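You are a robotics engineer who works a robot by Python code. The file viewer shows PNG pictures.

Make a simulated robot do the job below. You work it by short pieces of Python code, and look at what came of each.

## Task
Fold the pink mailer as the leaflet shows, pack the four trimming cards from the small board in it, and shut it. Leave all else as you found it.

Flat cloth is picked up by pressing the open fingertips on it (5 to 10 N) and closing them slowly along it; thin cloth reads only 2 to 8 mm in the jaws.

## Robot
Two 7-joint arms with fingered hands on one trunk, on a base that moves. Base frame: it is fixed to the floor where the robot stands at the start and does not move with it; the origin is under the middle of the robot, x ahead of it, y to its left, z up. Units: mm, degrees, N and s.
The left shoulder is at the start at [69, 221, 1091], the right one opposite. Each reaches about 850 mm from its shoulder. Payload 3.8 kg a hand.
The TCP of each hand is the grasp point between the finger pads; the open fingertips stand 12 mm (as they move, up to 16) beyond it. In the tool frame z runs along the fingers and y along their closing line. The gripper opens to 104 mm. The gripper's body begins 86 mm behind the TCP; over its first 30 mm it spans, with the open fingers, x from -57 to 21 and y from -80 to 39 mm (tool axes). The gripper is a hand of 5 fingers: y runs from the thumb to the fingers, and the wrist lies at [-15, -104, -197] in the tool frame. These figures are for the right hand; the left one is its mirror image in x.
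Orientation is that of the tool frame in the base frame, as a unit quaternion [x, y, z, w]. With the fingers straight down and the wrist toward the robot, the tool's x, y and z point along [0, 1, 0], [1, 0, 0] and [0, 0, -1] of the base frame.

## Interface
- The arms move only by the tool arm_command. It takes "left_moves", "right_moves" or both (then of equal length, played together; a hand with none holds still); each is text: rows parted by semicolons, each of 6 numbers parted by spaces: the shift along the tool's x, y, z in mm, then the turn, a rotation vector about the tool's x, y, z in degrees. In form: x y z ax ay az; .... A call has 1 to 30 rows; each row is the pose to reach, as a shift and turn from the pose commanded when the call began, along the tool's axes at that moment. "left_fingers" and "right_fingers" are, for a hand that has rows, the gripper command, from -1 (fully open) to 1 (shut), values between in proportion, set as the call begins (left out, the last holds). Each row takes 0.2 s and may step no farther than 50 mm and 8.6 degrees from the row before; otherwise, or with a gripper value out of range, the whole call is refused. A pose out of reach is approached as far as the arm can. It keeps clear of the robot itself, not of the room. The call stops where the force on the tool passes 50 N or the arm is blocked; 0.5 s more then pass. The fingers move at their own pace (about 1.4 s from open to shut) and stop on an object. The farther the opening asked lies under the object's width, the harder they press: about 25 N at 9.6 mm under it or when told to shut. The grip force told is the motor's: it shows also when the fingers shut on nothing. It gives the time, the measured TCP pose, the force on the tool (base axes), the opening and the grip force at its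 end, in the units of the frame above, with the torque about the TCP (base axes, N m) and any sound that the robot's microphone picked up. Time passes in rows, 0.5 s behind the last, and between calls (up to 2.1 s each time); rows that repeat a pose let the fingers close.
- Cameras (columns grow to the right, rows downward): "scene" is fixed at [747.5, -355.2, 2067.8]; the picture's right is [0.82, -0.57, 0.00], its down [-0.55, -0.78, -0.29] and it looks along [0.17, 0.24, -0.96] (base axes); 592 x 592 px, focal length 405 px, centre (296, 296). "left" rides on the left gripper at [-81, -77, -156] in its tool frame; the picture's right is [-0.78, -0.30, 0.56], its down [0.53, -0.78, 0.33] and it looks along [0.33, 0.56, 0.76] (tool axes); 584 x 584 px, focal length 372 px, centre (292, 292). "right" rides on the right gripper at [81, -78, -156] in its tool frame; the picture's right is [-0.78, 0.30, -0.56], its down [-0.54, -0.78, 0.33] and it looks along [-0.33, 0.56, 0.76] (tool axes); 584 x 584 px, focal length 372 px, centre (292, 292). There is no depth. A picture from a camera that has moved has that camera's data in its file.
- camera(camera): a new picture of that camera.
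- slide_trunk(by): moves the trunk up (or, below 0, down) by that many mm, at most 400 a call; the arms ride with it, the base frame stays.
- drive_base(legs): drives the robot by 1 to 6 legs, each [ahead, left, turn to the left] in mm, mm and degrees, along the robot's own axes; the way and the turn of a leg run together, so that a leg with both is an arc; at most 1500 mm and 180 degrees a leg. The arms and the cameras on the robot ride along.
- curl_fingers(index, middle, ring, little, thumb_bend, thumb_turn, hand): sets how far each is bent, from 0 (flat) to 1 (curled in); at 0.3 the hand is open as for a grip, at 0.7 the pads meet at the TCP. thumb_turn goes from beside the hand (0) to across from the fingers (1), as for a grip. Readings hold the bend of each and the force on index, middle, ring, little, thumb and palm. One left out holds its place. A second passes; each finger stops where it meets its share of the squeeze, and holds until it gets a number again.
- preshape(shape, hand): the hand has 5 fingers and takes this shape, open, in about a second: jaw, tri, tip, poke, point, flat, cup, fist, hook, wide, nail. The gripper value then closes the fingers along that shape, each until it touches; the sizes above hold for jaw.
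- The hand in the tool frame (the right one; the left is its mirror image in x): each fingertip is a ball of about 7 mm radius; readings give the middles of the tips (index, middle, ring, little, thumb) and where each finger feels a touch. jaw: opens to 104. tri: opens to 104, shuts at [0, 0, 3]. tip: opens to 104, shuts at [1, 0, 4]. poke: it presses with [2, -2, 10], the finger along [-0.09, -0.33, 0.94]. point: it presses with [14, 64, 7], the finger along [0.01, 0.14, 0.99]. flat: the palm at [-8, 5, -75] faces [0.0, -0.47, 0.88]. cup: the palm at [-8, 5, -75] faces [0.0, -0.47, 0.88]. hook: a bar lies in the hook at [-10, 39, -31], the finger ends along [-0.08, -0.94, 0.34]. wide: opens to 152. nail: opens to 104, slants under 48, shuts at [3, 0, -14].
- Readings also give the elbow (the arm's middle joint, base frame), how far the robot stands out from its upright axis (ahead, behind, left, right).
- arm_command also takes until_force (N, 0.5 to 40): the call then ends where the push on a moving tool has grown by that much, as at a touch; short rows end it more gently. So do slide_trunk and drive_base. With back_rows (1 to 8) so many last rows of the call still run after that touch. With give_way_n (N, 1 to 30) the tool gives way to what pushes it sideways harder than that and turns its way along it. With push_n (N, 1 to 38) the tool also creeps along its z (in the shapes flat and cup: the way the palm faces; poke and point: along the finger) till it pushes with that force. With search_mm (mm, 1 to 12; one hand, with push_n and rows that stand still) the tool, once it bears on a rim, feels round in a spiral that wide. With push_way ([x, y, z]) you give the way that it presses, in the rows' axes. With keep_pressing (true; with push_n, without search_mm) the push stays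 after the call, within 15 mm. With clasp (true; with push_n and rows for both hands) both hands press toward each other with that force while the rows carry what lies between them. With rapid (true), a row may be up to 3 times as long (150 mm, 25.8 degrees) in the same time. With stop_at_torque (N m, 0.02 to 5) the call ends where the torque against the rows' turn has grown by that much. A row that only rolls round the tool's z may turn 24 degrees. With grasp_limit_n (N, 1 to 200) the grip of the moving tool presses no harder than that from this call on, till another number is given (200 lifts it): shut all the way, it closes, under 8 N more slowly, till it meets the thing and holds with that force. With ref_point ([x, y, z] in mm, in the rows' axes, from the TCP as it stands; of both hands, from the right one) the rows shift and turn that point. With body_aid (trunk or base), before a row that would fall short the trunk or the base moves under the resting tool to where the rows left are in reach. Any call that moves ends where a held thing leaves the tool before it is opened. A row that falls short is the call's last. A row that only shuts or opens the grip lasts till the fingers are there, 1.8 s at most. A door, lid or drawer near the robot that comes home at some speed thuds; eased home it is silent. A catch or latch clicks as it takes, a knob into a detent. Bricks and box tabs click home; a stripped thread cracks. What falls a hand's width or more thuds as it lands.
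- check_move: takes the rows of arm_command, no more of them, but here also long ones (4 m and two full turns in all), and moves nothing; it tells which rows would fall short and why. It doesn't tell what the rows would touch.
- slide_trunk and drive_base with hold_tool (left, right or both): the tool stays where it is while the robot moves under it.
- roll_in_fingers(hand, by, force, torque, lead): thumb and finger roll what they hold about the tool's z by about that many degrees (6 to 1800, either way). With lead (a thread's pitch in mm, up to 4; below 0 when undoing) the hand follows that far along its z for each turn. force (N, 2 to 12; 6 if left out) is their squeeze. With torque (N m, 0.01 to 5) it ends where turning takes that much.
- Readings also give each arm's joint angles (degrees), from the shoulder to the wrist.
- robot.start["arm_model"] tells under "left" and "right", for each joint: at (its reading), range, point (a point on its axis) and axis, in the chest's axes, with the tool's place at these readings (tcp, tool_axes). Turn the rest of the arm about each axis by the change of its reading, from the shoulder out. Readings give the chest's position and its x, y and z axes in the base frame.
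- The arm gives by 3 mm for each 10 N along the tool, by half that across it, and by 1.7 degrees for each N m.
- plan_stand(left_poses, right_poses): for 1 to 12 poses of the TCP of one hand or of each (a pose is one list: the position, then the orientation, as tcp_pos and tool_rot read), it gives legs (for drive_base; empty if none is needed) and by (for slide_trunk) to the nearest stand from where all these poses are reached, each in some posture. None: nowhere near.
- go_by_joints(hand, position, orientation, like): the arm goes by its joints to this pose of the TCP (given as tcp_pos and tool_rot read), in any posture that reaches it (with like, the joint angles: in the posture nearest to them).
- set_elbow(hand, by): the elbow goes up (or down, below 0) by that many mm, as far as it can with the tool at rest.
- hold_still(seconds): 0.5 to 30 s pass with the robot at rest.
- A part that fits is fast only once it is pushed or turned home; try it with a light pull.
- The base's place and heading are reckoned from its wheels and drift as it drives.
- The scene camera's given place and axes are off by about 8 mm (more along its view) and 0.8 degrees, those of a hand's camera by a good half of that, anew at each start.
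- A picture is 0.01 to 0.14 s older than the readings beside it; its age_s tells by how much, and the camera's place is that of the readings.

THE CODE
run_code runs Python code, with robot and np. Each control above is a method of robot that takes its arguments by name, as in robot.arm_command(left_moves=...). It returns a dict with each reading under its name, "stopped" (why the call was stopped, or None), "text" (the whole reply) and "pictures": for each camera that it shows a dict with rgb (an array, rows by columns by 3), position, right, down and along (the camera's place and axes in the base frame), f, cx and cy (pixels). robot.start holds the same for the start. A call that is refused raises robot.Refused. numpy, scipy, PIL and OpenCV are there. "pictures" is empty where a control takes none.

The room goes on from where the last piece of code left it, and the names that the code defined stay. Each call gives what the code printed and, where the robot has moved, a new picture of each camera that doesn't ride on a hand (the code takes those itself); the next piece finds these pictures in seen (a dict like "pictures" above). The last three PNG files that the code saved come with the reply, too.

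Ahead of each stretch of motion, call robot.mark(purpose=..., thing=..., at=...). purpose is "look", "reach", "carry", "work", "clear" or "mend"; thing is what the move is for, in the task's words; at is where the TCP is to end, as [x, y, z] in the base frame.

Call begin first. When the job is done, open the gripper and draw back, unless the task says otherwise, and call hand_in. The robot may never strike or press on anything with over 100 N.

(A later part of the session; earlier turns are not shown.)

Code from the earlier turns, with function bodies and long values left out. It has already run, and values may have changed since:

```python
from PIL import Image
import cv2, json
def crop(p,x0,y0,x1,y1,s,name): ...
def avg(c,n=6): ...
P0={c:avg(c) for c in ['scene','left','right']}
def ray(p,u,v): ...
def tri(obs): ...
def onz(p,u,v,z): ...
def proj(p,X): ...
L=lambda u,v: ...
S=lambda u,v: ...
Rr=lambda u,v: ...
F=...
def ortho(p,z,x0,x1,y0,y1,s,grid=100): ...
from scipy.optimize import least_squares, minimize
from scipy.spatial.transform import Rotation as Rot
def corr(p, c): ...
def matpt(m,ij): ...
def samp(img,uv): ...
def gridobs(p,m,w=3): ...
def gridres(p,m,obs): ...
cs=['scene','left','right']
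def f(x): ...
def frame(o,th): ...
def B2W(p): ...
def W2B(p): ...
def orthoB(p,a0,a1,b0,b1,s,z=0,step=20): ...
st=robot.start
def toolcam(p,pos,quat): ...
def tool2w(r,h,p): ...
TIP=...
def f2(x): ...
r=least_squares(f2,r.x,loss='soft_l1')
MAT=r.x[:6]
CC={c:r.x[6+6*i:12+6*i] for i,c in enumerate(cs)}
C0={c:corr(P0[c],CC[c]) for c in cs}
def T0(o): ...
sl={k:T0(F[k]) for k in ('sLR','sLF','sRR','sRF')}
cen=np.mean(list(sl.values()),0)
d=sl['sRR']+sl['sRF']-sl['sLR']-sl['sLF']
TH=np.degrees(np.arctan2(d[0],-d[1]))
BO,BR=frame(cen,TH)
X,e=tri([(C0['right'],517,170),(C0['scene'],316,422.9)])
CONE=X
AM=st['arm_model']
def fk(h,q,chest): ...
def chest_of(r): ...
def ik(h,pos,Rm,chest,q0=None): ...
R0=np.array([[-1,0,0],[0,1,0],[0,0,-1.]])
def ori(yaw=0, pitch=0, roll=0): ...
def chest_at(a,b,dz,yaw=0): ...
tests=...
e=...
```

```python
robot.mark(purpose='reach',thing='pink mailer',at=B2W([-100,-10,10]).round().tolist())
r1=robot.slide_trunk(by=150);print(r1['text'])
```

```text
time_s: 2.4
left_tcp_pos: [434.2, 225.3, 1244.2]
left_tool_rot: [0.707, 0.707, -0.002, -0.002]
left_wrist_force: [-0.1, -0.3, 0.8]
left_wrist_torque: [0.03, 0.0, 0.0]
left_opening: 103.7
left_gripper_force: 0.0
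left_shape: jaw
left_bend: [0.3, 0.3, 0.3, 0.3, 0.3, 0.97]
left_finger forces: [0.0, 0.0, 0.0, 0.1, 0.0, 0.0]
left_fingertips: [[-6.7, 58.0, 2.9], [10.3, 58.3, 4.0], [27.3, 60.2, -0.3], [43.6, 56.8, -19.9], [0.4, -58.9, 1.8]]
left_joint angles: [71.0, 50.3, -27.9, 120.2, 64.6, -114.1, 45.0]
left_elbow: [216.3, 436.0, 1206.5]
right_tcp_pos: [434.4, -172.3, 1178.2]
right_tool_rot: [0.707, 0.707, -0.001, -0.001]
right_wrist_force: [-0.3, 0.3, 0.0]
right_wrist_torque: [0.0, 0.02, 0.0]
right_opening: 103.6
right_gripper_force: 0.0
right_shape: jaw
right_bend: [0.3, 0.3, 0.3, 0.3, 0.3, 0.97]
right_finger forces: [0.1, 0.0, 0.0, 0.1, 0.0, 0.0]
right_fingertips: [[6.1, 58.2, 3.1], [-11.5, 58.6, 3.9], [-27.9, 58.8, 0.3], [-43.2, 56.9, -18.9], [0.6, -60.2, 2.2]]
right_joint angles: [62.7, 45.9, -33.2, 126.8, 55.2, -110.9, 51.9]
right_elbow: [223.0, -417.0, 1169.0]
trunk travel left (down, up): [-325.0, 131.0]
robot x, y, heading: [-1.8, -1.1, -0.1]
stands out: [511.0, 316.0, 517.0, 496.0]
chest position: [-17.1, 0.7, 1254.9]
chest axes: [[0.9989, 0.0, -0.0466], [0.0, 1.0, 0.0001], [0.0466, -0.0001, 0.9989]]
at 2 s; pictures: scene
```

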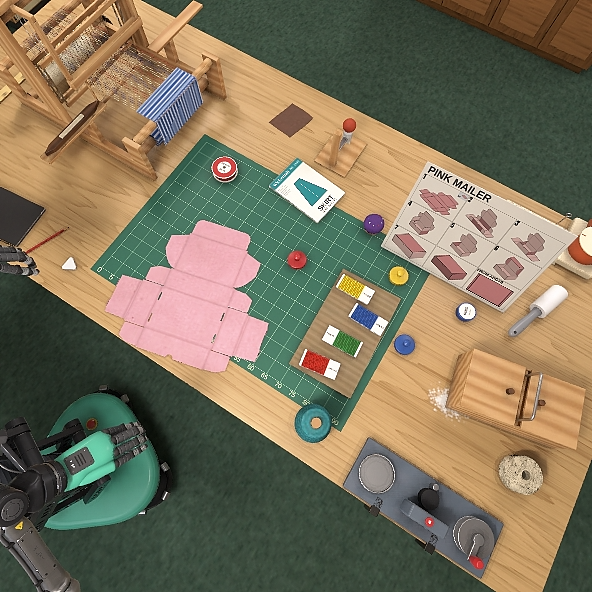

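```python
P1={c:avg(c,4) for c in ['scene','left','right']}
crop(P1['scene'],0,370,200,592,4,'s.png')
for z in (450,600,750): print(z,onz(C0['scene'],72,420,z),onz(C0['scene'],85,440,z))
Image.fromarray(np.hstack([P1['left']['rgb'],P1['right']['rgb']])).save('hands.png')
```

```text
450 [ 95.72 142.63 450.  ] [102.45  49.83 450.  ]
600 [156.73  96.55 600.  ] [162.83  12.4  600.  ]
750 [217.74  50.48 750.  ] [223.21 -25.03 750.  ]
at 2 s; pictures: s.png, hands.png
```

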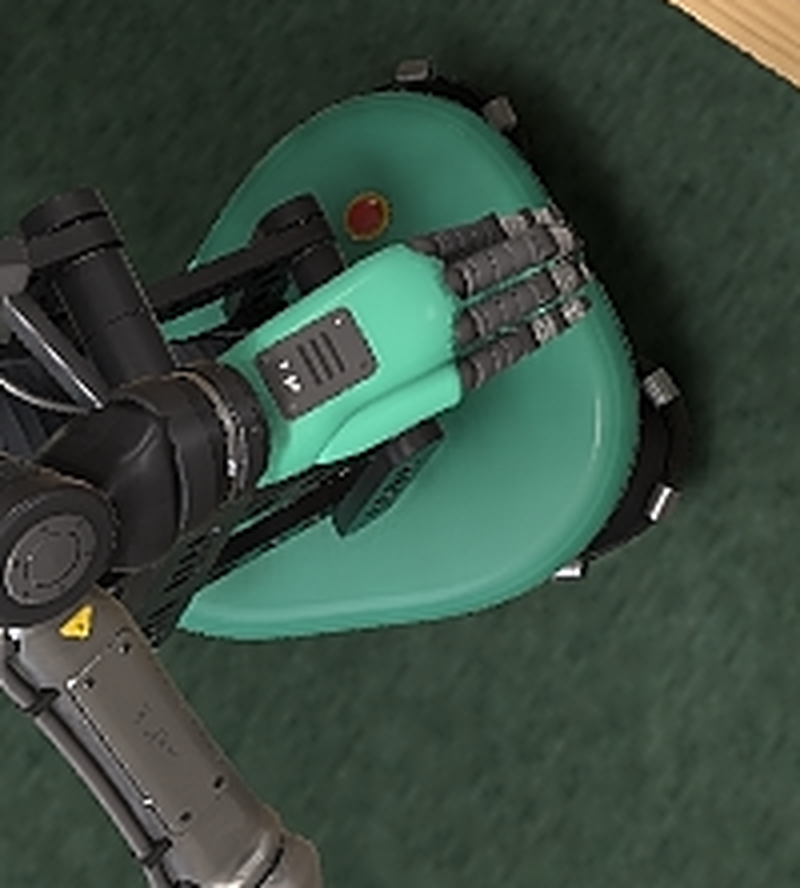

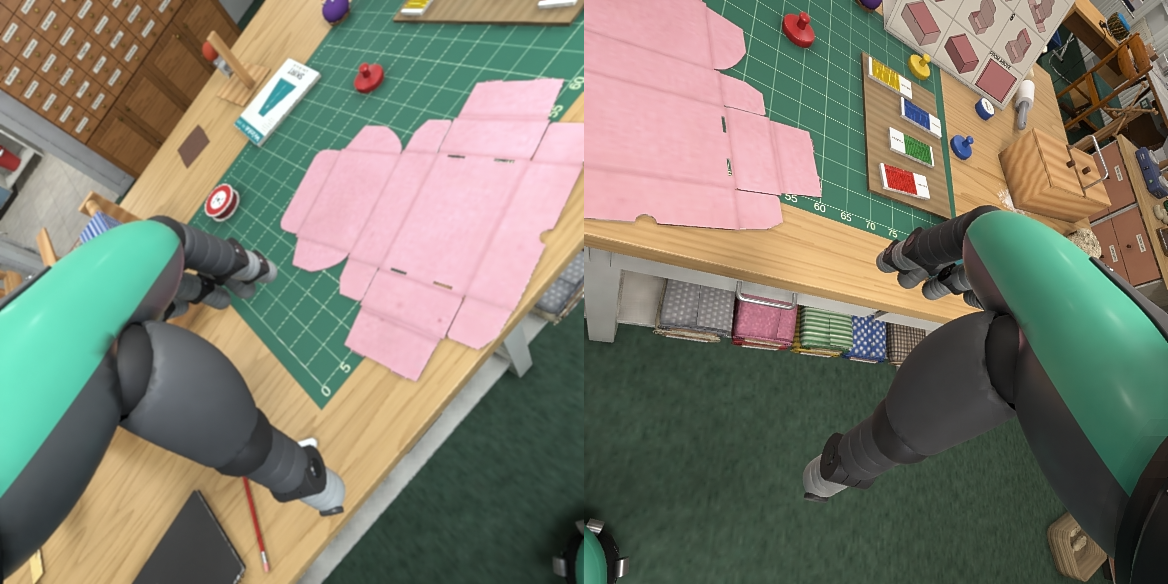

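```python
GO1={}
for c in ('left','right'):
    GO1[c]=gridobs(corr(P1[c],CC[c]),MAT,w=4);print(c,len(GO1[c]),np.median(abs(gridres(corr(P1[c],CC[c]),MAT,GO1[c]))))
def f3(x):
    R=[f2(x[:24])]
    for i,c in ((1,'left'),(2,'right')):
        e=x[24+6*(i-1):30+6*(i-1)]
        R+=[gridres(corr(corr(P1[c],x[6+6*i:12+6*i]),e),x[:6],GO1[c])/0.3,e[:3]/0.8,e[3:]/0.15]
    return np.concatenate(R)
rb=least_squares(f3,np.r_[r.x,np.zeros(12)],loss='soft_l1')
print(rb.x[:6],'\n',rb.x[6:].reshape(-1,6));print(np.sqrt(np.diag(np.linalg.inv(rb.jac.T@rb.jac)))[:6])
MAT=rb.x[:6];CC={c:rb.x[6+6*i:12+6*i] for i,c in enumerate(cs)};C0={c:corr(P0[c],CC[c]) for c in cs}
sl={k:T0(F[k]) for k in ('sLR','sLF','sRR','sRF')};cen=np.mean(list(sl.values()),0);d=sl['sRR']+sl['sRF']-sl['sLR']-sl['sLF']
TH=np.degrees(np.arctan2(d[0],-d[1]));print(cen,TH,np.linalg.norm(d)/2)
BO,BR=frame(cen,TH)
D=B2W([-30,-455,0])[:2]-np.array([-1.8,-1.1]);th=np.radians(TH+0.1)
leg=Rot.from_euler('z',-th/2).apply([*D,0])[:2]/(np.sin(th/2)/(th/2));print(D,leg)
r2=robot.drive_base(legs=[[float(leg[0]),float(leg[1]),float(np.degrees(th))]]);print(r2['text'])
print(W2B([*r2['robot x, y, heading'][:2],0]))
```

```text
left 154 0.6012429703634425
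right 67 0.38327045251416414
[550.63 367.92  21.95  47.14  46.13 880.42] 
 [[ 2.17 -2.48  5.81  0.69  1.12  0.54]
 [ 3.59  2.06  1.76  0.72  0.56 -0.39]
 [ 4.09  4.68  3.84 -0.58  0.29 -0.31]
 [-0.26  0.01  0.06  0.09 -0.06  0.  ]
 [-0.37 -0.02  0.11 -0.01 -0.04 -0.01]]
[1.69 1.55 0.15 0.2  0.2  2.34]
[680.59  77.17 883.11] 35.528104665853625 203.77306843531215
[ 294.66 -161.72] [ 234.83 -248.09]
time_s: 5.0
left_tcp_pos: [508.6, 275.7, 1247.1]
left_tool_rot: [0.453, 0.891, -0.001, 0.001]
left_wrist_force: [0.1, 0.6, 0.4]
left_wrist_torque: [0.02, -0.01, 0.0]
left_opening: 103.7
left_gripper_force: 0.1
left_shape: jaw
left_bend: [0.3, 0.3, 0.3, 0.3, 0.3, 0.97]
left_finger forces: [0.1, 0.0, 0.1, 0.0, 0.0, 0.0]
left_fingertips: [[-6.7, 58.0, 2.9], [10.3, 58.3, 4.0], [27.3, 60.2, -0.3], [43.6, 56.8, -19.9], [0.4, -58.9, 1.8]]
left_joint angles: [71.2, 50.2, -27.9, 120.1, 64.6, -114.2, 45.0]
left_elbow: [213.2, 321.4, 1205.8]
right_tcp_pos: [744.5, -45.2, 1181.0]
right_tool_rot: [0.455, 0.89, 0.001, 0.0]
right_wrist_force: [0.2, -0.5, 0.3]
right_wrist_torque: [-0.02, -0.01, 0.0]
right_opening: 103.6
right_gripper_force: 0.1
right_shape: jaw
right_bend: [0.3, 0.3, 0.3, 0.3, 0.3, 0.97]
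right_finger forces: [0.1, 0.0, 0.0, 0.1, 0.0, 0.1]
right_fingertips: [[6.1, 58.2, 3.1], [-11.5, 58.6, 3.9], [-27.9, 58.8, 0.3], [-43.2, 56.9, -18.9], [0.6, -60.2, 2.2]]
right_joint angles: [62.9, 45.8, -33.2, 126.8, 55.3, -111.0, 52.0]
right_elbow: [717.2, -368.7, 1167.9]
trunk travel left (down, up): [-326.0, 131.0]
robot x, y, heading: [290.8, -161.3, 36.0]
stands out: [509.0, 393.0, 518.0, 495.0]
chest position: [276.7, -170.1, 1254.8]
chest axes: [[0.8089, 0.5862, -0.045], [-0.5868, 0.8097, -0.0008], [0.036, 0.027, 0.999]]
[ -32.44 -455.8  -883.11]
at 5 s; pictures: scene
```

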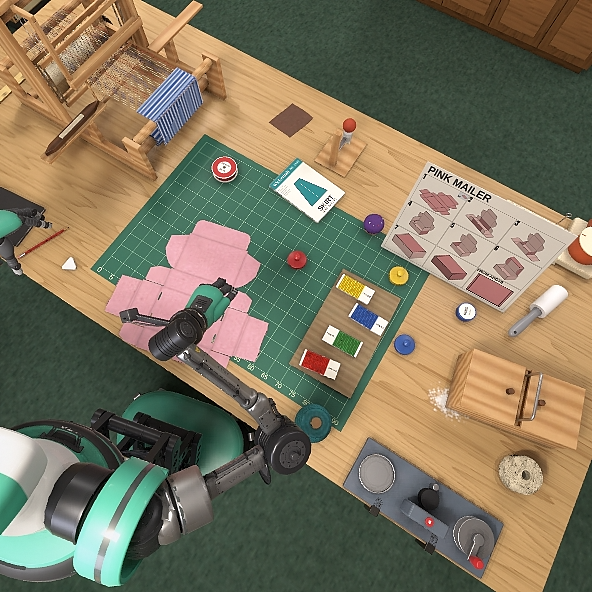

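```python
P2={c:avg(c,4) for c in ['scene','left','right']}
Image.fromarray(np.hstack([P2['left']['rgb'],P2['right']['rgb']])).save('hands.png')
m=MAT.copy()
for it in range(6):
    G2={c:gridobs(corr(P2[c],CC[c]),m,w=7 if it<3 else 3) for c in ('left','right')}
    def g(x):
        R=[]
        for i,c in enumerate(('left','right')):
            e=x[3+6*i:9+6*i];R+=[gridres(corr(corr(P2[c],CC[c]),e),np.r_[x[:3],MAT[3:]],G2[c])/0.3,e[:3]/1.0,e[3:]/0.15]
        return np.concatenate(R)
    s=least_squares(g,np.r_[m[:3],np.zeros(12)],loss='soft_l1');m=np.r_[s.x[:3],MAT[3:]]
print([len(v) for v in G2.values()],m,MAT,s.x[3:].reshape(2,6),np.median(abs(s.fun))*0.3)
```

```text
[109, 133] [545.24 371.23  22.36  47.14  46.13 880.42] [550.63 367.92  21.95  47.14  46.13 880.42] [[ 0.19  0.32  0.15 -0.04 -0.09  0.13]
 [ 0.4  -0.29 -0.23 -0.04 -0.08 -0.01]] 0.11568431345773034
at 5 s; pictures: hands.png
```

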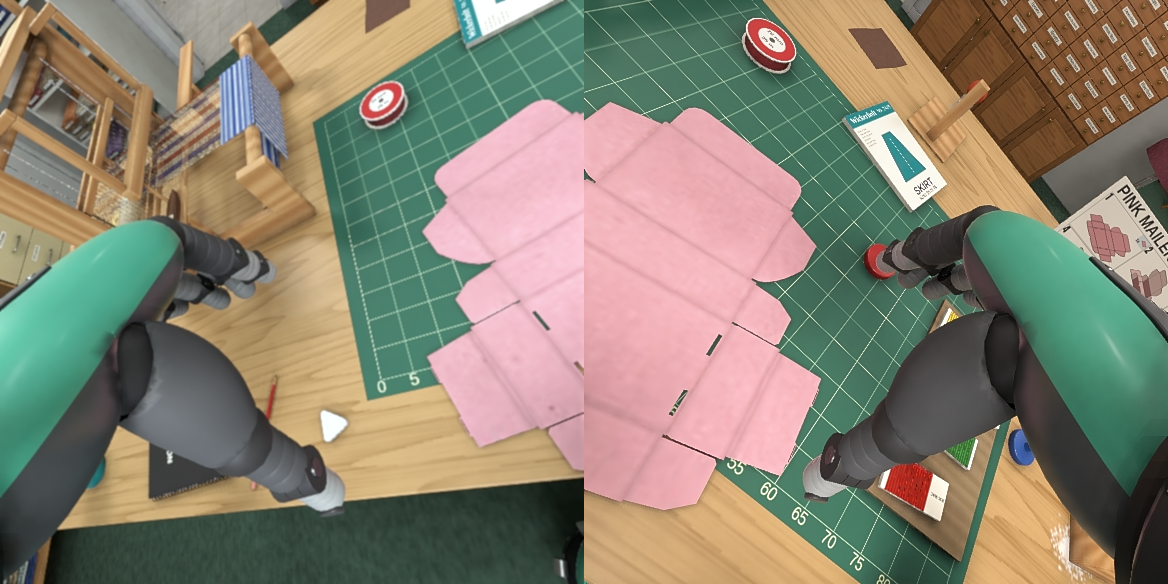

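```python
Zd=Rot.from_euler('z',m[2]-MAT[2],degrees=True).as_matrix();o_old=np.array([*MAT[:2],0]);o_new=np.array([*m[:2],0])
def drift(X): return (np.asarray(X)-o_old)@Zd.T+o_new
SC={k:v for k,v in C0['scene'].items() if k!='rgb'};SC['position']=drift(SC['position'])
for k in ('right','down','along'): SC[k]=Zd@SC[k]
TH=TH+m[2]-MAT[2];BO,BR=frame(drift(BO),TH);CONE=drift(CONE);MAT0=MAT.copy();MAT=m.copy();print(BO,TH)
def fix(c,p):
    if c=='scene': q=dict(SC);q['rgb']=p['rgb'];return q
    return corr(p,CC[c])
def look(c,n=2): return fix(c,avg(c,n))
# ---- box model
def hingeT(p,ax,ang):
    Rm=Rot.from_rotvec(np.array(ax,float)*np.radians(ang)).as_matrix();T=np.eye(4);T[:3,:3]=Rm;p=np.array(p,float);T[:3,3]=p-Rm@p;return T
def panels(A):
    g=lambda k:A.get(k,0);O={}
    def add(n,T,pts): O[n]=(T@np.c_[np.array(pts,float),np.zeros(len(pts)),np.ones(len(pts))].T).T[:,:3]
    I=np.eye(4);add('base',I,[(-107,-67),(107,-67),(107,67),(-107,67)])
    Tf=hingeT([0,-67,0],[-1,0,0],g('front'));add('front',Tf,[(-105,-67),(105,-67),(105,-129),(11,-129),(0,-119),(-11,-129),(-105,-129)])
    Tb=hingeT([0,67,0],[1,0,0],g('back'));add('back',Tb,[(-105,67),(105,67),(105,129),(-105,129)])
    Tl=Tb@hingeT([0,129.5,0],[1,0,0],g('lid'));add('lid',Tl,[(-97,129.5),(97,129.5),(97,259),(-97,259)])
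    add('tuck',Tl@hingeT([0,259,0],[1,0,0],g('tuck')),[(-93,259),(93,259),(93,295),(87,310),(72,317),(-72,317),(-87,310),(-93,295)])
    for s,n in ((1,'R'),(-1,'L')):
        mk=lambda L_:[(s*a,b) for a,b in L_]
        add('ef'+n,Tf@hingeT([s*105,0,0],[0,-s,0],g('ef'+n)),mk([(105,-69),(163,-69),(167,-74),(167,-112),(143,-125),(105,-127)]))
        add('eb'+n,Tb@hingeT([s*105,0,0],[0,-s,0],g('eb'+n)),mk([(105,69),(163,69),(167,74),(167,112),(143,125),(105,127)]))
        add('w'+n,Tl@hingeT([s*97,0,0],[0,-s,0],g('w'+n)),mk([(97,131),(110,135),(125,146),(140,165),(151,186),(151,232),(97,253)]))
        Ts=hingeT([s*107,0,0],[0,-s,0],g('s'+n));add('s'+n,Ts,mk([(107,-68),(171,-68),(171,68),(107,68)]))
        Tt=Ts@hingeT([s*171,0,0],[0,-s,0],g('i'+n)/2);add('t'+n,Tt,mk([(171,-64),(177,-64),(177,64),(171,64)]))
        add('i'+n,Tt@hingeT([s*177,0,0],[0,-s,0],g('i'+n)/2),mk([(177,-64),(238.5,-60.5),(238.5,60.5),(177,64)]))
        for k,sg in (('R',1),('F',-1)): add('slot'+n+k,I,mk([(99.7,sg*22),(103.7,sg*22),(103.7,sg*48),(99.7,sg*48)]))
    return O
ANG={}
def overlay(p,A=None,s=2,box=None,pts=(),draw=True):
    im=cv2.resize(p['rgb'],None,fx=s,fy=s,interpolation=cv2.INTER_CUBIC)
    if draw:
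      for n,P in panels(ANG if A is None else A).items():
        X=B2W(P)
        for i in range(len(X)):
            e=X[[i,(i+1)%len(X)]]
            if ((e-p['position'])@p['along']).min()<15: continue
            u=proj(p,e)*s
            if abs(u).max()<2e4: cv2.line(im,tuple((u[0]*16).astype(int)),tuple((u[1]*16).astype(int)),(0,0,255),1,cv2.LINE_AA,4)
    for X in pts:
        u=proj(p,X)[0]*s;cv2.circle(im,tuple(u.astype(int)),3,(255,0,0),-1)
    if box: im=im[int(box[1]*s):int(box[3]*s),int(box[0]*s):int(box[2]*s)]
    return im
LAST=r2
def tipsB(h,r=None):
    r=r or LAST;return W2B(tool2w(r,h,r[h+'_fingertips']))
def show(r,hands=('left','right')):
    global LAST;LAST=r
    print('t',r['time_s'],'stopped:',r['stopped'])
    known=[l for l in r['text'].split('\n') if not any(l.startswith(k) for k in ('left_','right_','time_s','trunk travel','robot x','stands out','chest '))]
    extra=[l for l in r['text'].split('\n') if any(k in l for k in ('touch','sound','mean'))]
    for l in dict.fromkeys(known+extra): print('  >',l)
    for h in hands:
        Rb=BR.T@Rot.from_quat(r[h+'_tool_rot']).as_matrix();e=Rot.from_matrix(Rb@R0.T).as_euler('ZXY',degrees=True)
        print(f' {h}: tcp',W2B(r[h+'_tcp_pos']).round(1),'ypr',e.round(1),'F',(np.array(r[h+'_wrist_force'])@BR).round(1),'open',r[h+'_opening'],'ff',r[h+'_finger forces'],'elbow',W2B(r[h+'_elbow']).round(),'q',np.round(r[h+'_joint angles']))
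    return r
robot.mark(purpose='reach',thing='front wall of the pink mailer',at=B2W([50,-110,5]).round().tolist())
r=show(robot.preshape(shape='nail',hand='right'));print(r['right_fingertips'],r['right_bend'])
p=look('right');Image.fromarray(overlay(p)).save('r.png')
```

```text
[677.24  81.41 883.11] 35.93162694450204
t 5.9 stopped: None
 left: tcp [-256.1  -18.1  364. ] ypr [-0.  -0.2 -0.1] F [0.2 0.1 1. ] open 103.7 ff [0.0, 0.0, 0.1, 0.0, 0.0, 0.0] elbow [-469. -234.  324.] q [  71.   50.  -28.  120.   65. -114.   45.]
 right: tcp [142.8 -19.2 296. ] ypr [-0.1  0.1  0.1] F [ 0.1 -0.4 -0.8] open 103.6 ff [0.1, 0.0, 0.0, 0.0, 0.0, 0.0] elbow [ 388. -232.  285.] q [  63.   46.  -33.  127.   55. -111.   52.]
[[-0.6, 58.1, 1.6], [-9.2, -2.9, -45.7], [-24.2, -6.9, -53.0], [-36.5, -9.5, -57.7], [0.6, -60.2, 2.2]] [0.3, 0.92, 0.93, 0.93, 0.3, 0.97]
at 6 s; pictures: scene, r.png
```

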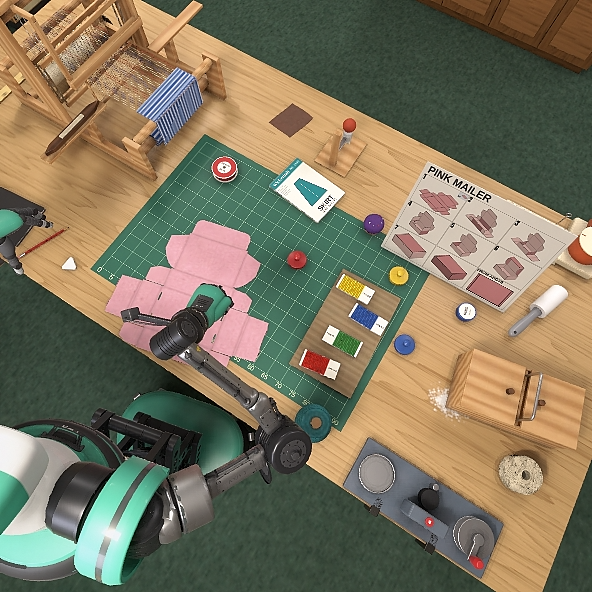

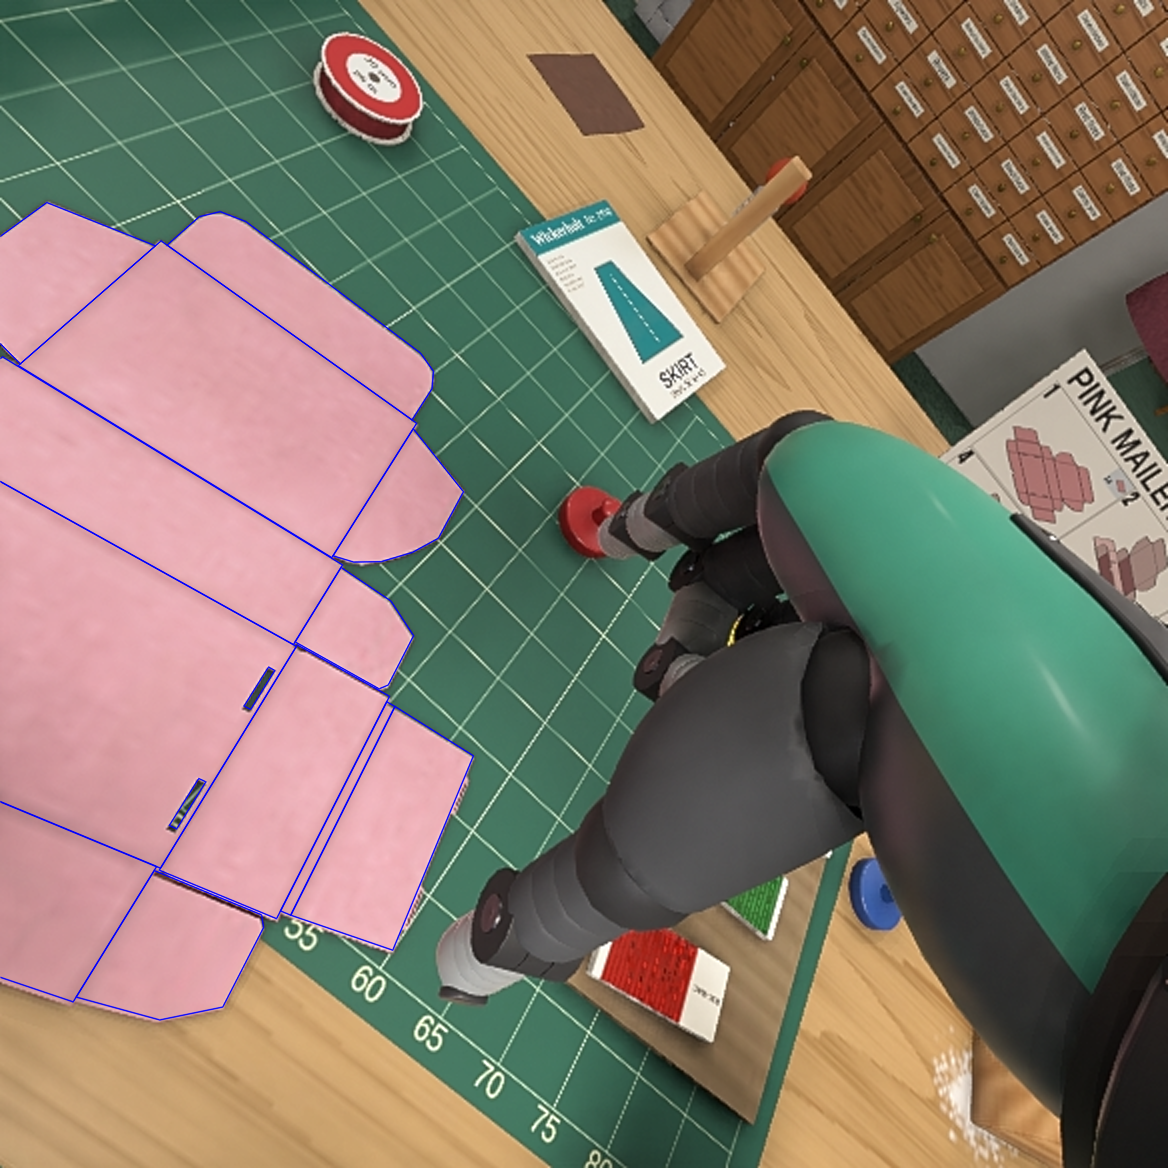

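```python
from scipy.spatial.transform import Slerp
from scipy.interpolate import PchipInterpolator
CMD={}
def meas(h,r=None):
    r=r or LAST;return np.array(r[h+'_tcp_pos'],float),Rot.from_quat(r[h+'_tool_rot']).as_matrix()
for h in ('left','right'): CMD[h]=meas(h)
def curB(h): return W2B(CMD[h][0]),BR.T@CMD[h][1]
def rows_of(h,poses):
    p0,Rc=CMD[h];out=[]
    for p,Rm in poses:
        out.append(' '.join(f'{v:.2f}' for v in np.r_[Rc.T@(B2W(p)-p0),np.degrees(Rot.from_matrix(Rc.T@BR@Rm).as_rotvec())]))
    return '; '.join(out)
def path(h,wps,n=None,v=35,w=7,ease=True,smooth=True,start=None):
    P=[start or curB(h)]+[(np.array(p,float),Rm) for p,Rm in wps]
    d=[max(np.linalg.norm(P[i+1][0]-P[i][0])/v,np.degrees(Rot.from_matrix(P[i][1].T@P[i+1][1]).magnitude())/w,1e-3) for i in range(len(P)-1)]
    T=np.r_[0,np.cumsum(d)]
    if n is None: n=int(np.ceil(T[-1]*(1.05 if ease else 1)-1e-6))+(1 if ease else 0)
    u=np.arange(1,n+1)/n
    if ease: u=u-0.18*np.sin(2*np.pi*u)/(2*np.pi)
    t=np.clip(u*T[-1],0,T[-1]);X=np.array([p for p,_ in P])
    pos=PchipInterpolator(T,X)(t) if smooth and len(P)>2 else np.c_[[np.interp(t,T,X[:,k]) for k in range(3)]].T
    Rs=Slerp(T,Rot.from_matrix(np.array([q for _,q in P])))(t).as_matrix()
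    return list(zip(pos,Rs))
def _args(left,right):
    n=max(len(left or []),len(right or []));a={}
    for h,P in (('left',left),('right',right)):
        if P: a[h+'_moves']=rows_of(h,list(P)+[P[-1]]*(n-len(P)))
    return a
def chk(left=None,right=None):
    t=robot.check_move(**_args(left,right))['text'];print('check:',t);return t
def go(left=None,right=None,lf=None,rf=None,quiet=False,**kw):
    global LAST
    a=_args(left,right)
    if lf is not None:a['left_fingers']=lf
    if rf is not None:a['right_fingers']=rf
    r=robot.arm_command(**a,**kw);LAST=r
    for h,P in (('left',left),('right',right)):
        if P:
            tgt=(B2W(P[-1][0]),BR@P[-1][1])
            CMD[h]=meas(h,r) if (r['stopped'] or 'push_n' in kw or 'give_way_n' in kw or np.linalg.norm(meas(h,r)[0]-tgt[0])>6) else tgt
    if not quiet: show(r,[h for h,P in (('left',left),('right',right)) if P])
    return r
def gv(op): return float(np.clip(1-2*op/104,-1,1))
def mark(purpose,thing,p): robot.mark(purpose=purpose,thing=thing,at=B2W(p).round().tolist())
Lp=path('left',[([-95,0,24],ori(-90))],n=14);Rp=path('right',[([50,-118,40],ori(0,15))],n=14)
t=chk(Lp,Rp)
```

```text
check: right hand would fall short: row 7, 8, 9, 10, 11, 12, 13, 14 (row 7: joint 4 at its end (1 is at the shoulder); short by 9.0 mm and 1.0 degrees; another posture of the arm reaches the last pose; with body_aid the robot looks for a place from which the rows are in reach)
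left fingertips at the last pose, as now bent (base frame): [[650.0, 107.0, 903.0], [664.0, 116.0, 902.0], [679.0, 126.0, 906.0], [689.0, 137.0, 925.0], [586.0, 205.0, 904.0]]
right fingertips at the last pose, as now bent (base frame): [[657.0, 5.0, 936.0], [604.0, -45.0, 967.0], [608.0, -60.0, 973.0], [614.0, -72.0, 976.0], [565.0, -62.0, 906.0]]
at 6 s; pictures: scene
```

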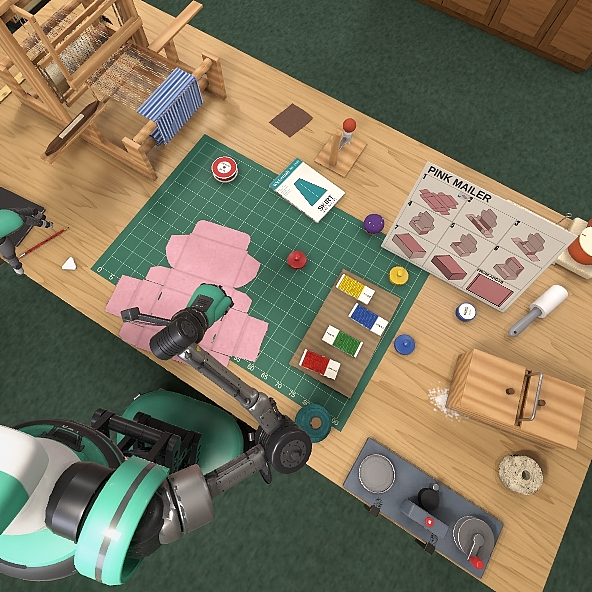

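```python
def sim(h,P,r=None,every=1):
    r=r or LAST;q=np.array(r[h+'_joint angles']);ch=chest_of(r)
    for i,(p,Rm) in enumerate(P):
        q,e,pts=ik(h,B2W(p),BR@Rm,ch,q)
        if i%every==0 or i==len(P)-1: print(i+1,np.round(p),round(e,1),q.round(),'elbow',W2B(pts[3]).round(),'d',round(np.linalg.norm(pts[5]-pts[1])))
Rp=path('right',[([75,-60,130],ori(0,5)),([50,-115,40],ori(0,10))],n=14)
sim('right',Rp,every=2);sim('left',Lp,every=4);t=chk(Lp,Rp)
```

```text
1 [135. -20. 280.] 0.0 [  61.   46.  -35.  129.   53. -109.   53.] elbow [ 389. -234.  276.] d 324
3 [119. -25. 245.] 0.0 [  56.   46.  -38.  132.   48. -106.   56.] elbow [ 389. -243.  261.] d 308
5 [103. -35. 206.] 0.0 [  51.   47.  -43.  135.   41. -103.   60.] elbow [ 389. -254.  244.] d 292
7 [ 86. -48. 163.] 0.0 [ 46.  47. -49. 138.  32. -99.  64.] elbow [ 389. -267.  227.] d 279
9 [ 72. -64. 121.] 0.0 [ 41.  47. -55. 140.  21. -96.  68.] elbow [ 387. -281.  211.] d 272
11 [ 61. -83.  84.] 0.0 [ 37.  47. -62. 141.  10. -93.  72.] elbow [ 387. -297.  197.] d 266
13 [  53. -105.   54.] 0.0 [ 32.  47. -68. 141.   0. -92.  75.] elbow [ 386. -312.  185.] d 265
14 [  50. -115.   40.] 0.0 [ 31.  47. -71. 141.  -5. -91.  77.] elbow [ 385. -319.  180.] d 266
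1 [-247.  -17.  344.] 0.0 [  67.   51.  -27.  122.   66. -110.   41.] elbow [-470. -243.  310.] d 355
5 [-202.  -12.  250.] 0.0 [ 51.  53. -28. 124.  68. -91.  21.] elbow [-476. -272.  264.] d 344
9 [-149.   -6.  138.] 0.0 [ 42.  46. -36. 115.  72. -77. -13.] elbow [-451. -276.  219.] d 386
13 [-105.   -1.   44.] 0.0 [ 42.  36. -44.  97.  77. -75. -44.] elbow [-405. -256.  189.] d 454
14 [-95.   0.  24.] 0.0 [ 42.  33. -46.  93.  78. -76. -51.] elbow [-392. -250.  185.] d 472
check: every row is in reach
left fingertips at the last pose, as now bent (base frame): [[650.0, 107.0, 903.0], [664.0, 116.0, 902.0], [679.0, 126.0, 906.0], [689.0, 137.0, 925.0], [586.0, 205.0, 904.0]]
right fingertips at the last pose, as now bent (base frame): [[660.0, 7.0, 931.0], [610.0, -41.0, 968.0], [614.0, -56.0, 974.0], [620.0, -68.0, 978.0], [567.0, -61.0, 911.0]]
at 6 s; pictures: scene
```

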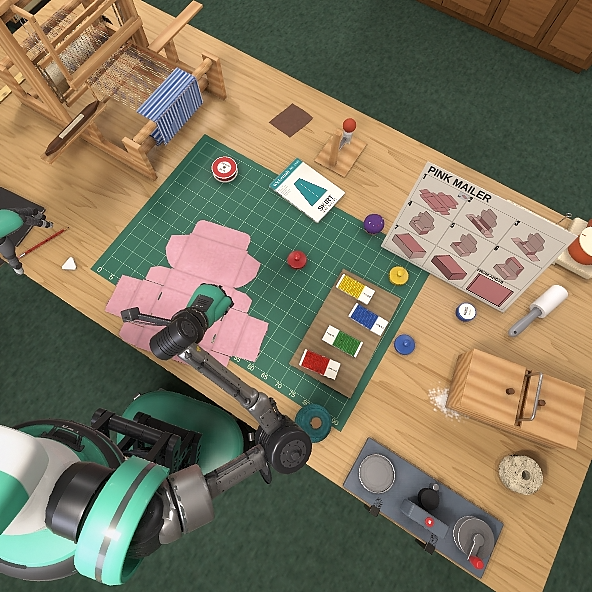

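```python
Rp=path('right',[([75,-60,130],ori(0,5)),([50,-117,25],ori(0,10))],n=14)
mark('reach','front wall of the pink mailer',[50,-117,25])
r=go(Lp,Rp,rf=gv(42));print(r['right_fingertips'],tipsB('right'),tipsB('left'))
pr=look('right');pl=look('left')
Image.fromarray(overlay(pr,pts=B2W(tipsB('right')))).save('r.png');Image.fromarray(overlay(pl)).save('l.png')
```

```text
t 9.3 stopped: None
  > left joints allow a turn about the tool's z of: [130.0, -150.0]
  > right joints allow a turn about the tool's z of: [60.0, -290.0]
 left: tcp [-95.6  -1.2  22.4] ypr [-90.3   0.1  -0.1] F [ 0.1 -0.2  0.1] open 103.7 ff [0.1, 0.0, 0.1, 0.0, 0.0, 0.1] elbow [-400. -243.  198.] q [ 46.  35. -51.  92.  81. -73. -51.]
 right: tcp [  50.3 -118.    24.6] ypr [ 0.2  9.8 -0. ] F [0.7 1.  0.2] open 42.3 ff [0.1, 0.1, 0.0, 0.1, 0.0, 0.0] elbow [ 389. -314.  185.] q [ 34.  48. -76. 139.  -5. -89.  80.]
[[0.8, 29.4, -14.2], [-9.8, -3.5, -47.1], [-23.4, -7.1, -55.1], [-35.8, -8.5, -62.0], [1.1, -28.9, -15.9]] [[  49.41  -91.48   43.58]
 [  60.13 -129.46   70.41]
 [  73.74 -134.32   77.69]
 [  86.15 -136.83   84.26]
 [  49.33 -149.22   35.33]] [[ -37.6    -8.19   19.58]
 [ -37.22    8.81   18.44]
 [ -35.23   25.81   22.7 ]
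 [ -38.58   42.17   42.25]
 [-154.47   -0.49   20.51]]
at 9 s; pictures: scene, r.png, l.png
```

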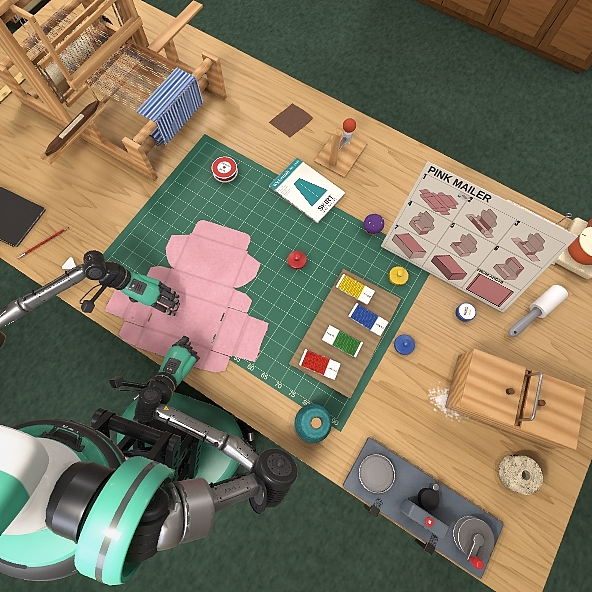

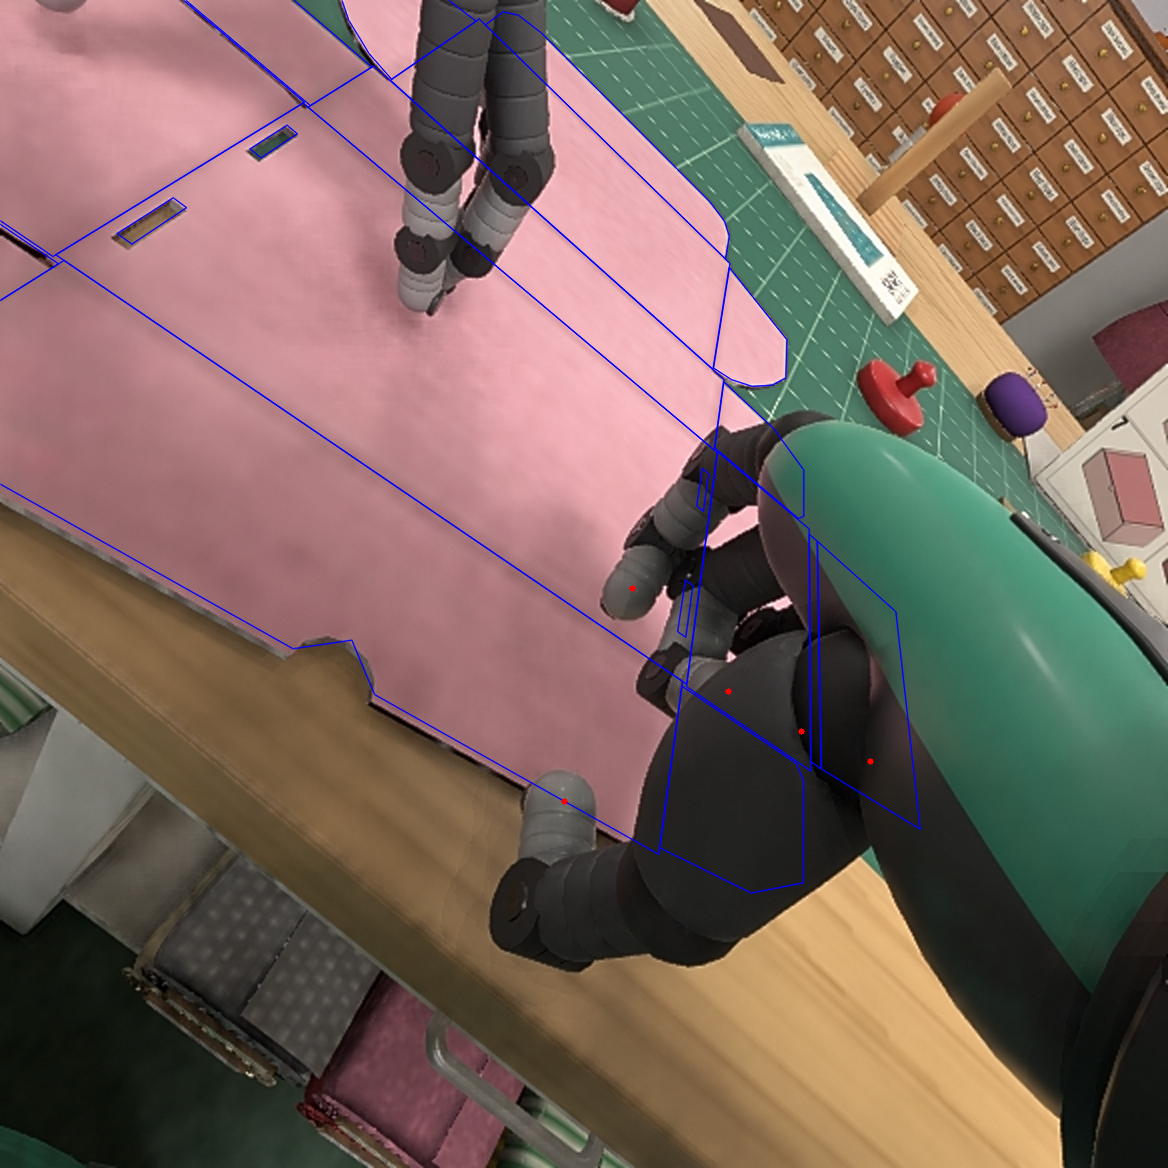

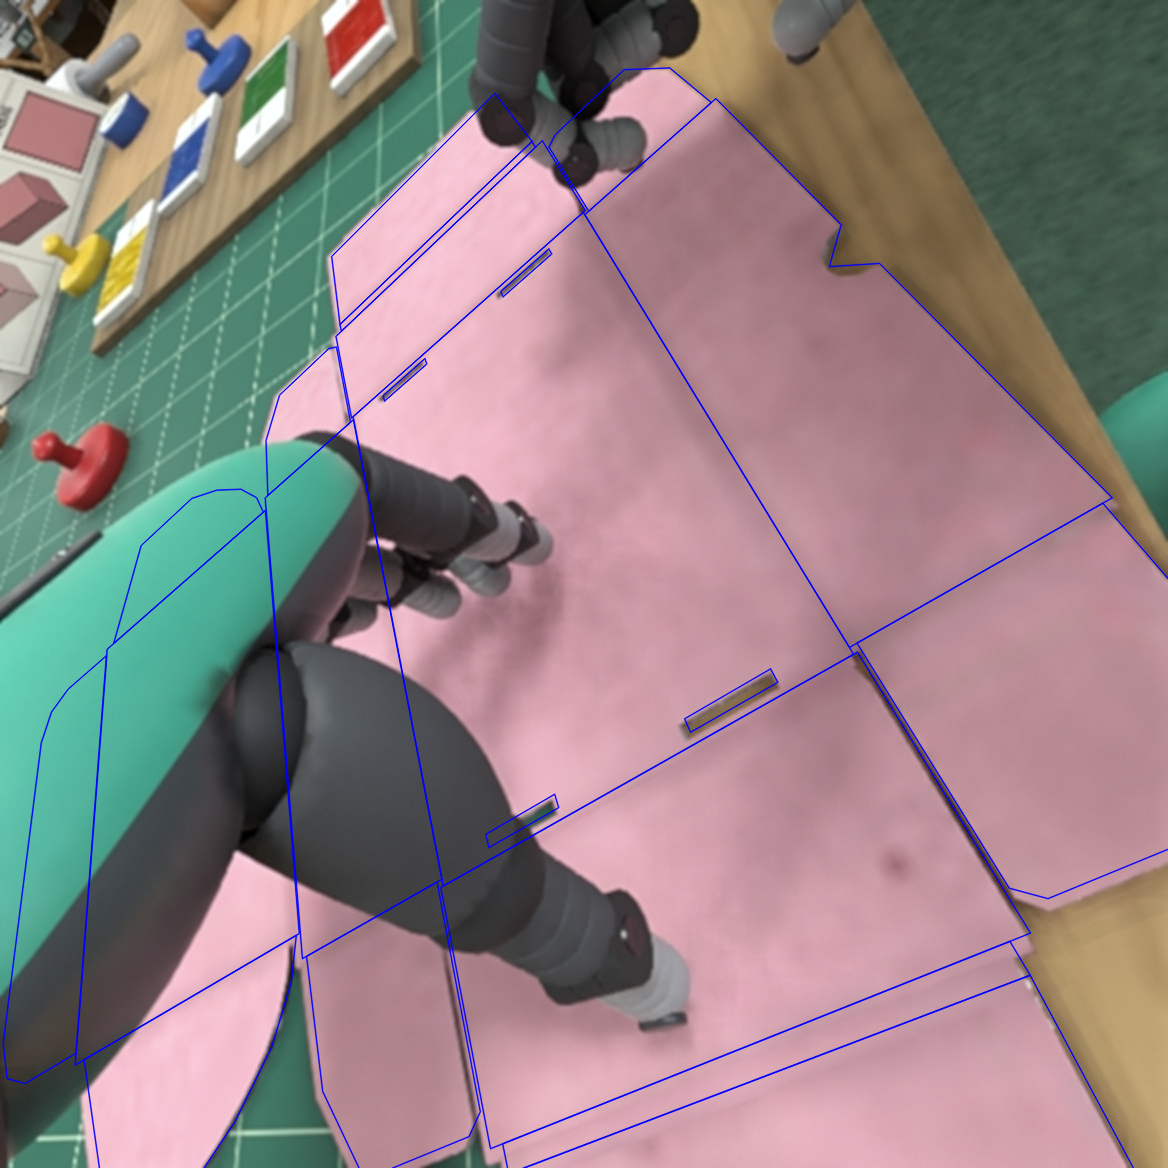

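```python
pl=look('left',8);pr=look('right',8)
def gam(im,g=0.65): return (255*(im/255.)**g).astype(np.uint8)
a=gam(overlay(pl,s=8,box=(260,0,440,110),pts=B2W(tipsB('right')),draw=False))
b=gam(overlay(pr,s=8,box=(180,100,270,170),pts=B2W(tipsB('left')),draw=False));c=gam(overlay(pr,s=8,box=(280,250,370,320),pts=B2W(tipsB('right')),draw=False))
Image.fromarray(np.vstack([a,np.hstack([b,c])])).save('z.png')
```

```text
at 9 s; pictures: z.png
```

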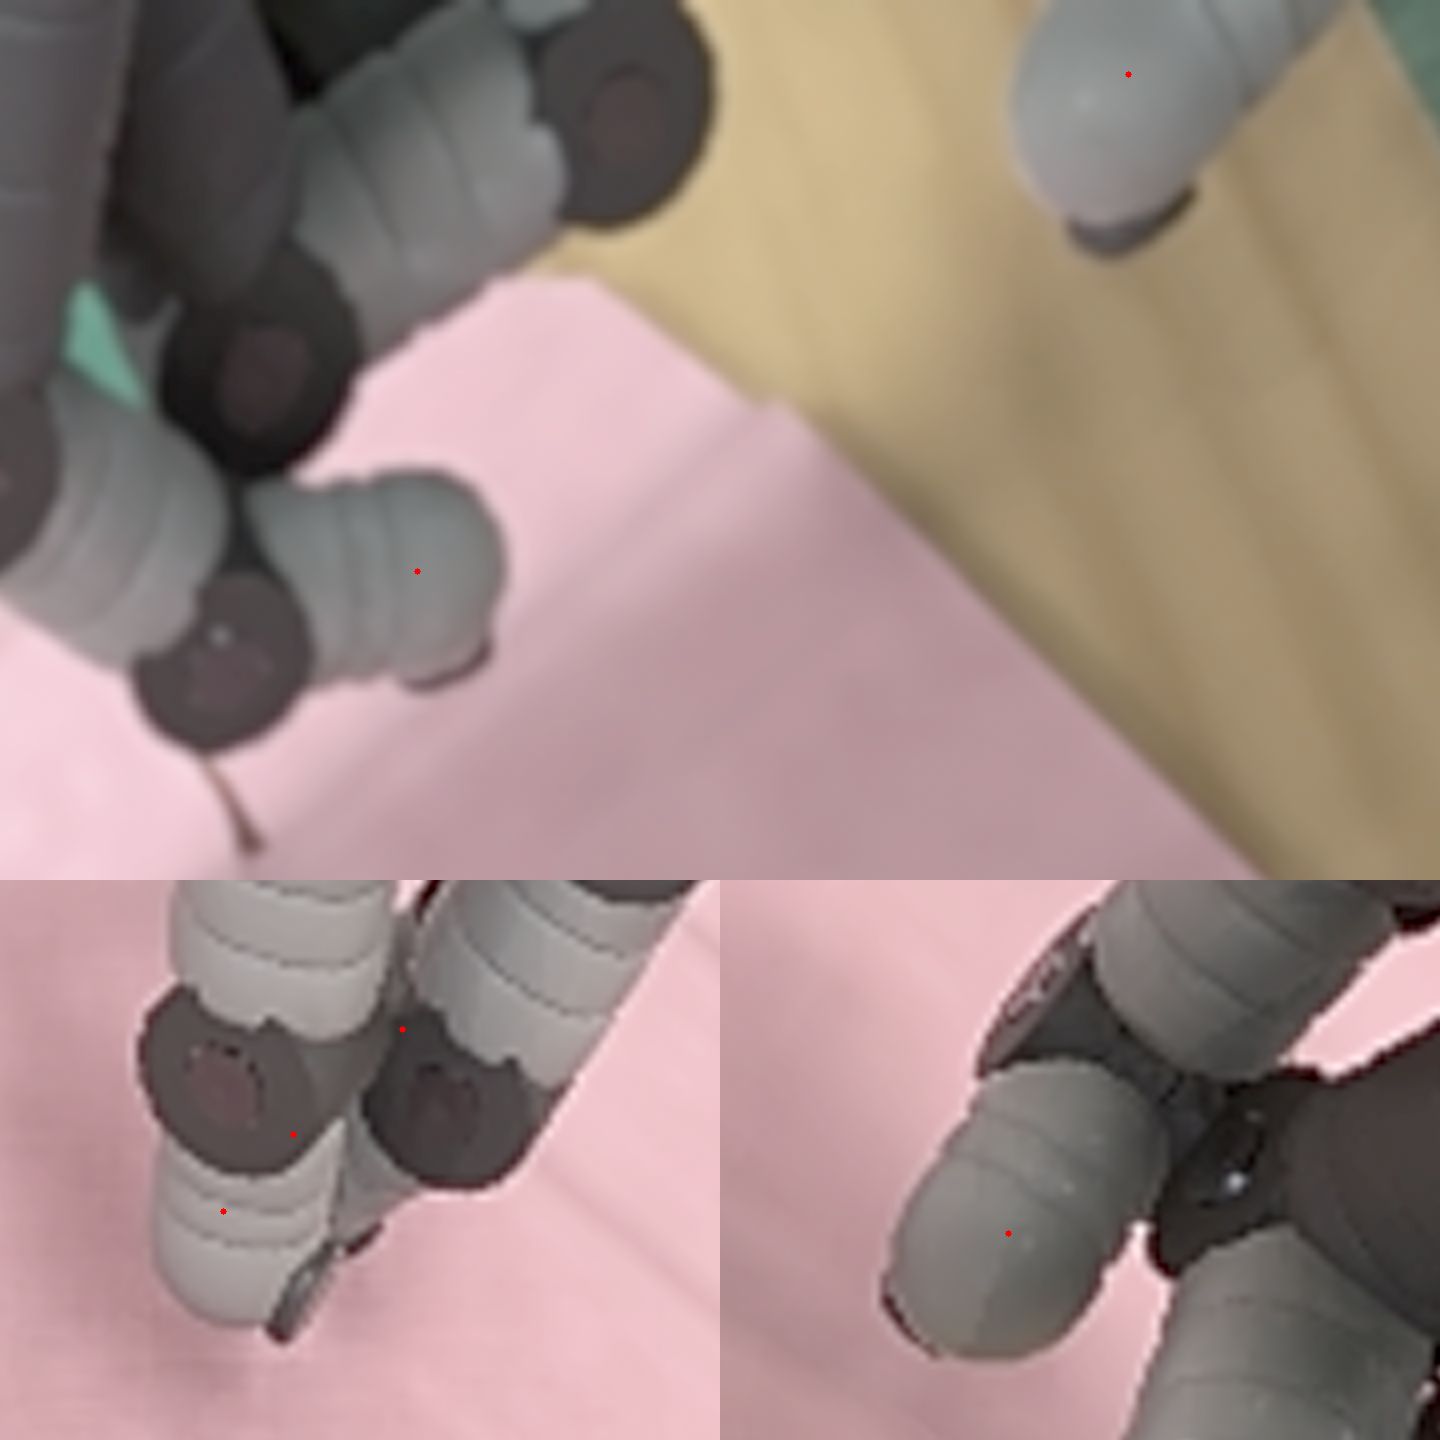

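```python
mark('work','hold down the pink mailer',[-95,0,10])
r=go([curB('left')]*8,push_n=8,keep_pressing=True);print(tipsB('left'));print(r['text'])
```

```text
t 11.1 stopped: None
  > left joints allow a turn about the tool's z of: [130.0, -150.0]
  > left_mean force: [-0.7, 0.69, 3.45]
  > left_touch: [-, [8.8, 60.9, 11.2], -, -, -]
  > right_mean force: [0.05, -0.02, -0.14]
 left: tcp [-94.4   0.1   9.4] ypr [-90.1   0.8   0.2] F [-2.4 -1.7  8.8] open 103.0 ff [0.0, 8.0, 0.0, 0.0, 0.0, 0.0] elbow [-398. -248.  194.] q [ 44.  35. -51.  91.  81. -71. -53.]
[[ -36.39   -6.69    7.26]
 [ -36.95   10.51    6.22]
 [ -34.19   27.29   10.63]
 [ -37.84   43.52   30.24]
 [-153.28    0.56    6.77]]
time_s: 11.1
left_tcp_pos: [621.9, 157.9, 892.5]
left_tool_rot: [0.952, 0.308, 0.004, 0.006]
left_wrist_force: [-2.8, 0.9, 8.8]
left_mean force: [-0.7, 0.69, 3.45]
left_still pressing with: 8
left_wrist_torque: [-0.28, -0.33, -0.01]
left_opening: 103.0
left_gripper_force: 0.0
left_shape: jaw
left_bend: [0.3, 0.31, 0.3, 0.3, 0.3, 0.97]
left_finger forces: [0.0, 8.0, 0.0, 0.0, 0.0, 0.0]
left_fingertips: [[-6.7, 58.0, 2.9], [10.5, 57.4, 4.0], [27.3, 60.2, -0.3], [43.6, 56.8, -19.9], [0.4, -58.9, 1.8]]
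left_touch: [-, [8.8, 60.9, 11.2], -, -, -]
left_joint angles: [44.2, 34.6, -51.0, 91.2, 81.2, -71.1, -52.8]
left_elbow: [243.1, 258.6, 1077.0]
right_tcp_pos: [610.8, -29.0, 908.1]
right_tool_rot: [0.451, 0.888, 0.076, 0.039]
right_wrist_force: [0.2, -0.2, -0.3]
right_mean force: [0.05, -0.02, -0.14]
right_wrist_torque: [-0.01, 0.03, -0.02]
right_opening: 42.3
right_gripper_force: 0.0
right_shape: nail
right_bend: [0.63, 0.93, 0.95, 0.96, 0.42, 1.0]
right_finger forces: [0.0, 0.1, 0.1, 0.0, 0.0, 0.1]
right_fingertips: [[0.8, 29.4, -14.2], [-9.8, -3.5, -47.1], [-23.4, -7.1, -55.1], [-35.8, -8.5, -62.0], [1.1, -28.9, -15.9]]
right_joint angles: [33.8, 48.0, -76.0, 139.2, -5.1, -89.4, 80.5]
right_elbow: [651.2, -417.2, 1071.9]
left joints allow a turn about the tool's z of: [130.0, -150.0]
trunk travel left (down, up): [-326.0, 131.0]
robot x, y, heading: [290.7, -161.2, 36.0]
stands out: [519.0, 393.0, 449.0, 473.0]
chest position: [278.5, -169.6, 1253.4]
chest axes: [[0.8092, 0.5857, -0.0463], [-0.5863, 0.8101, -0.0003], [0.0373, 0.0274, 0.9989]]
at 11 s; pictures: scene
```

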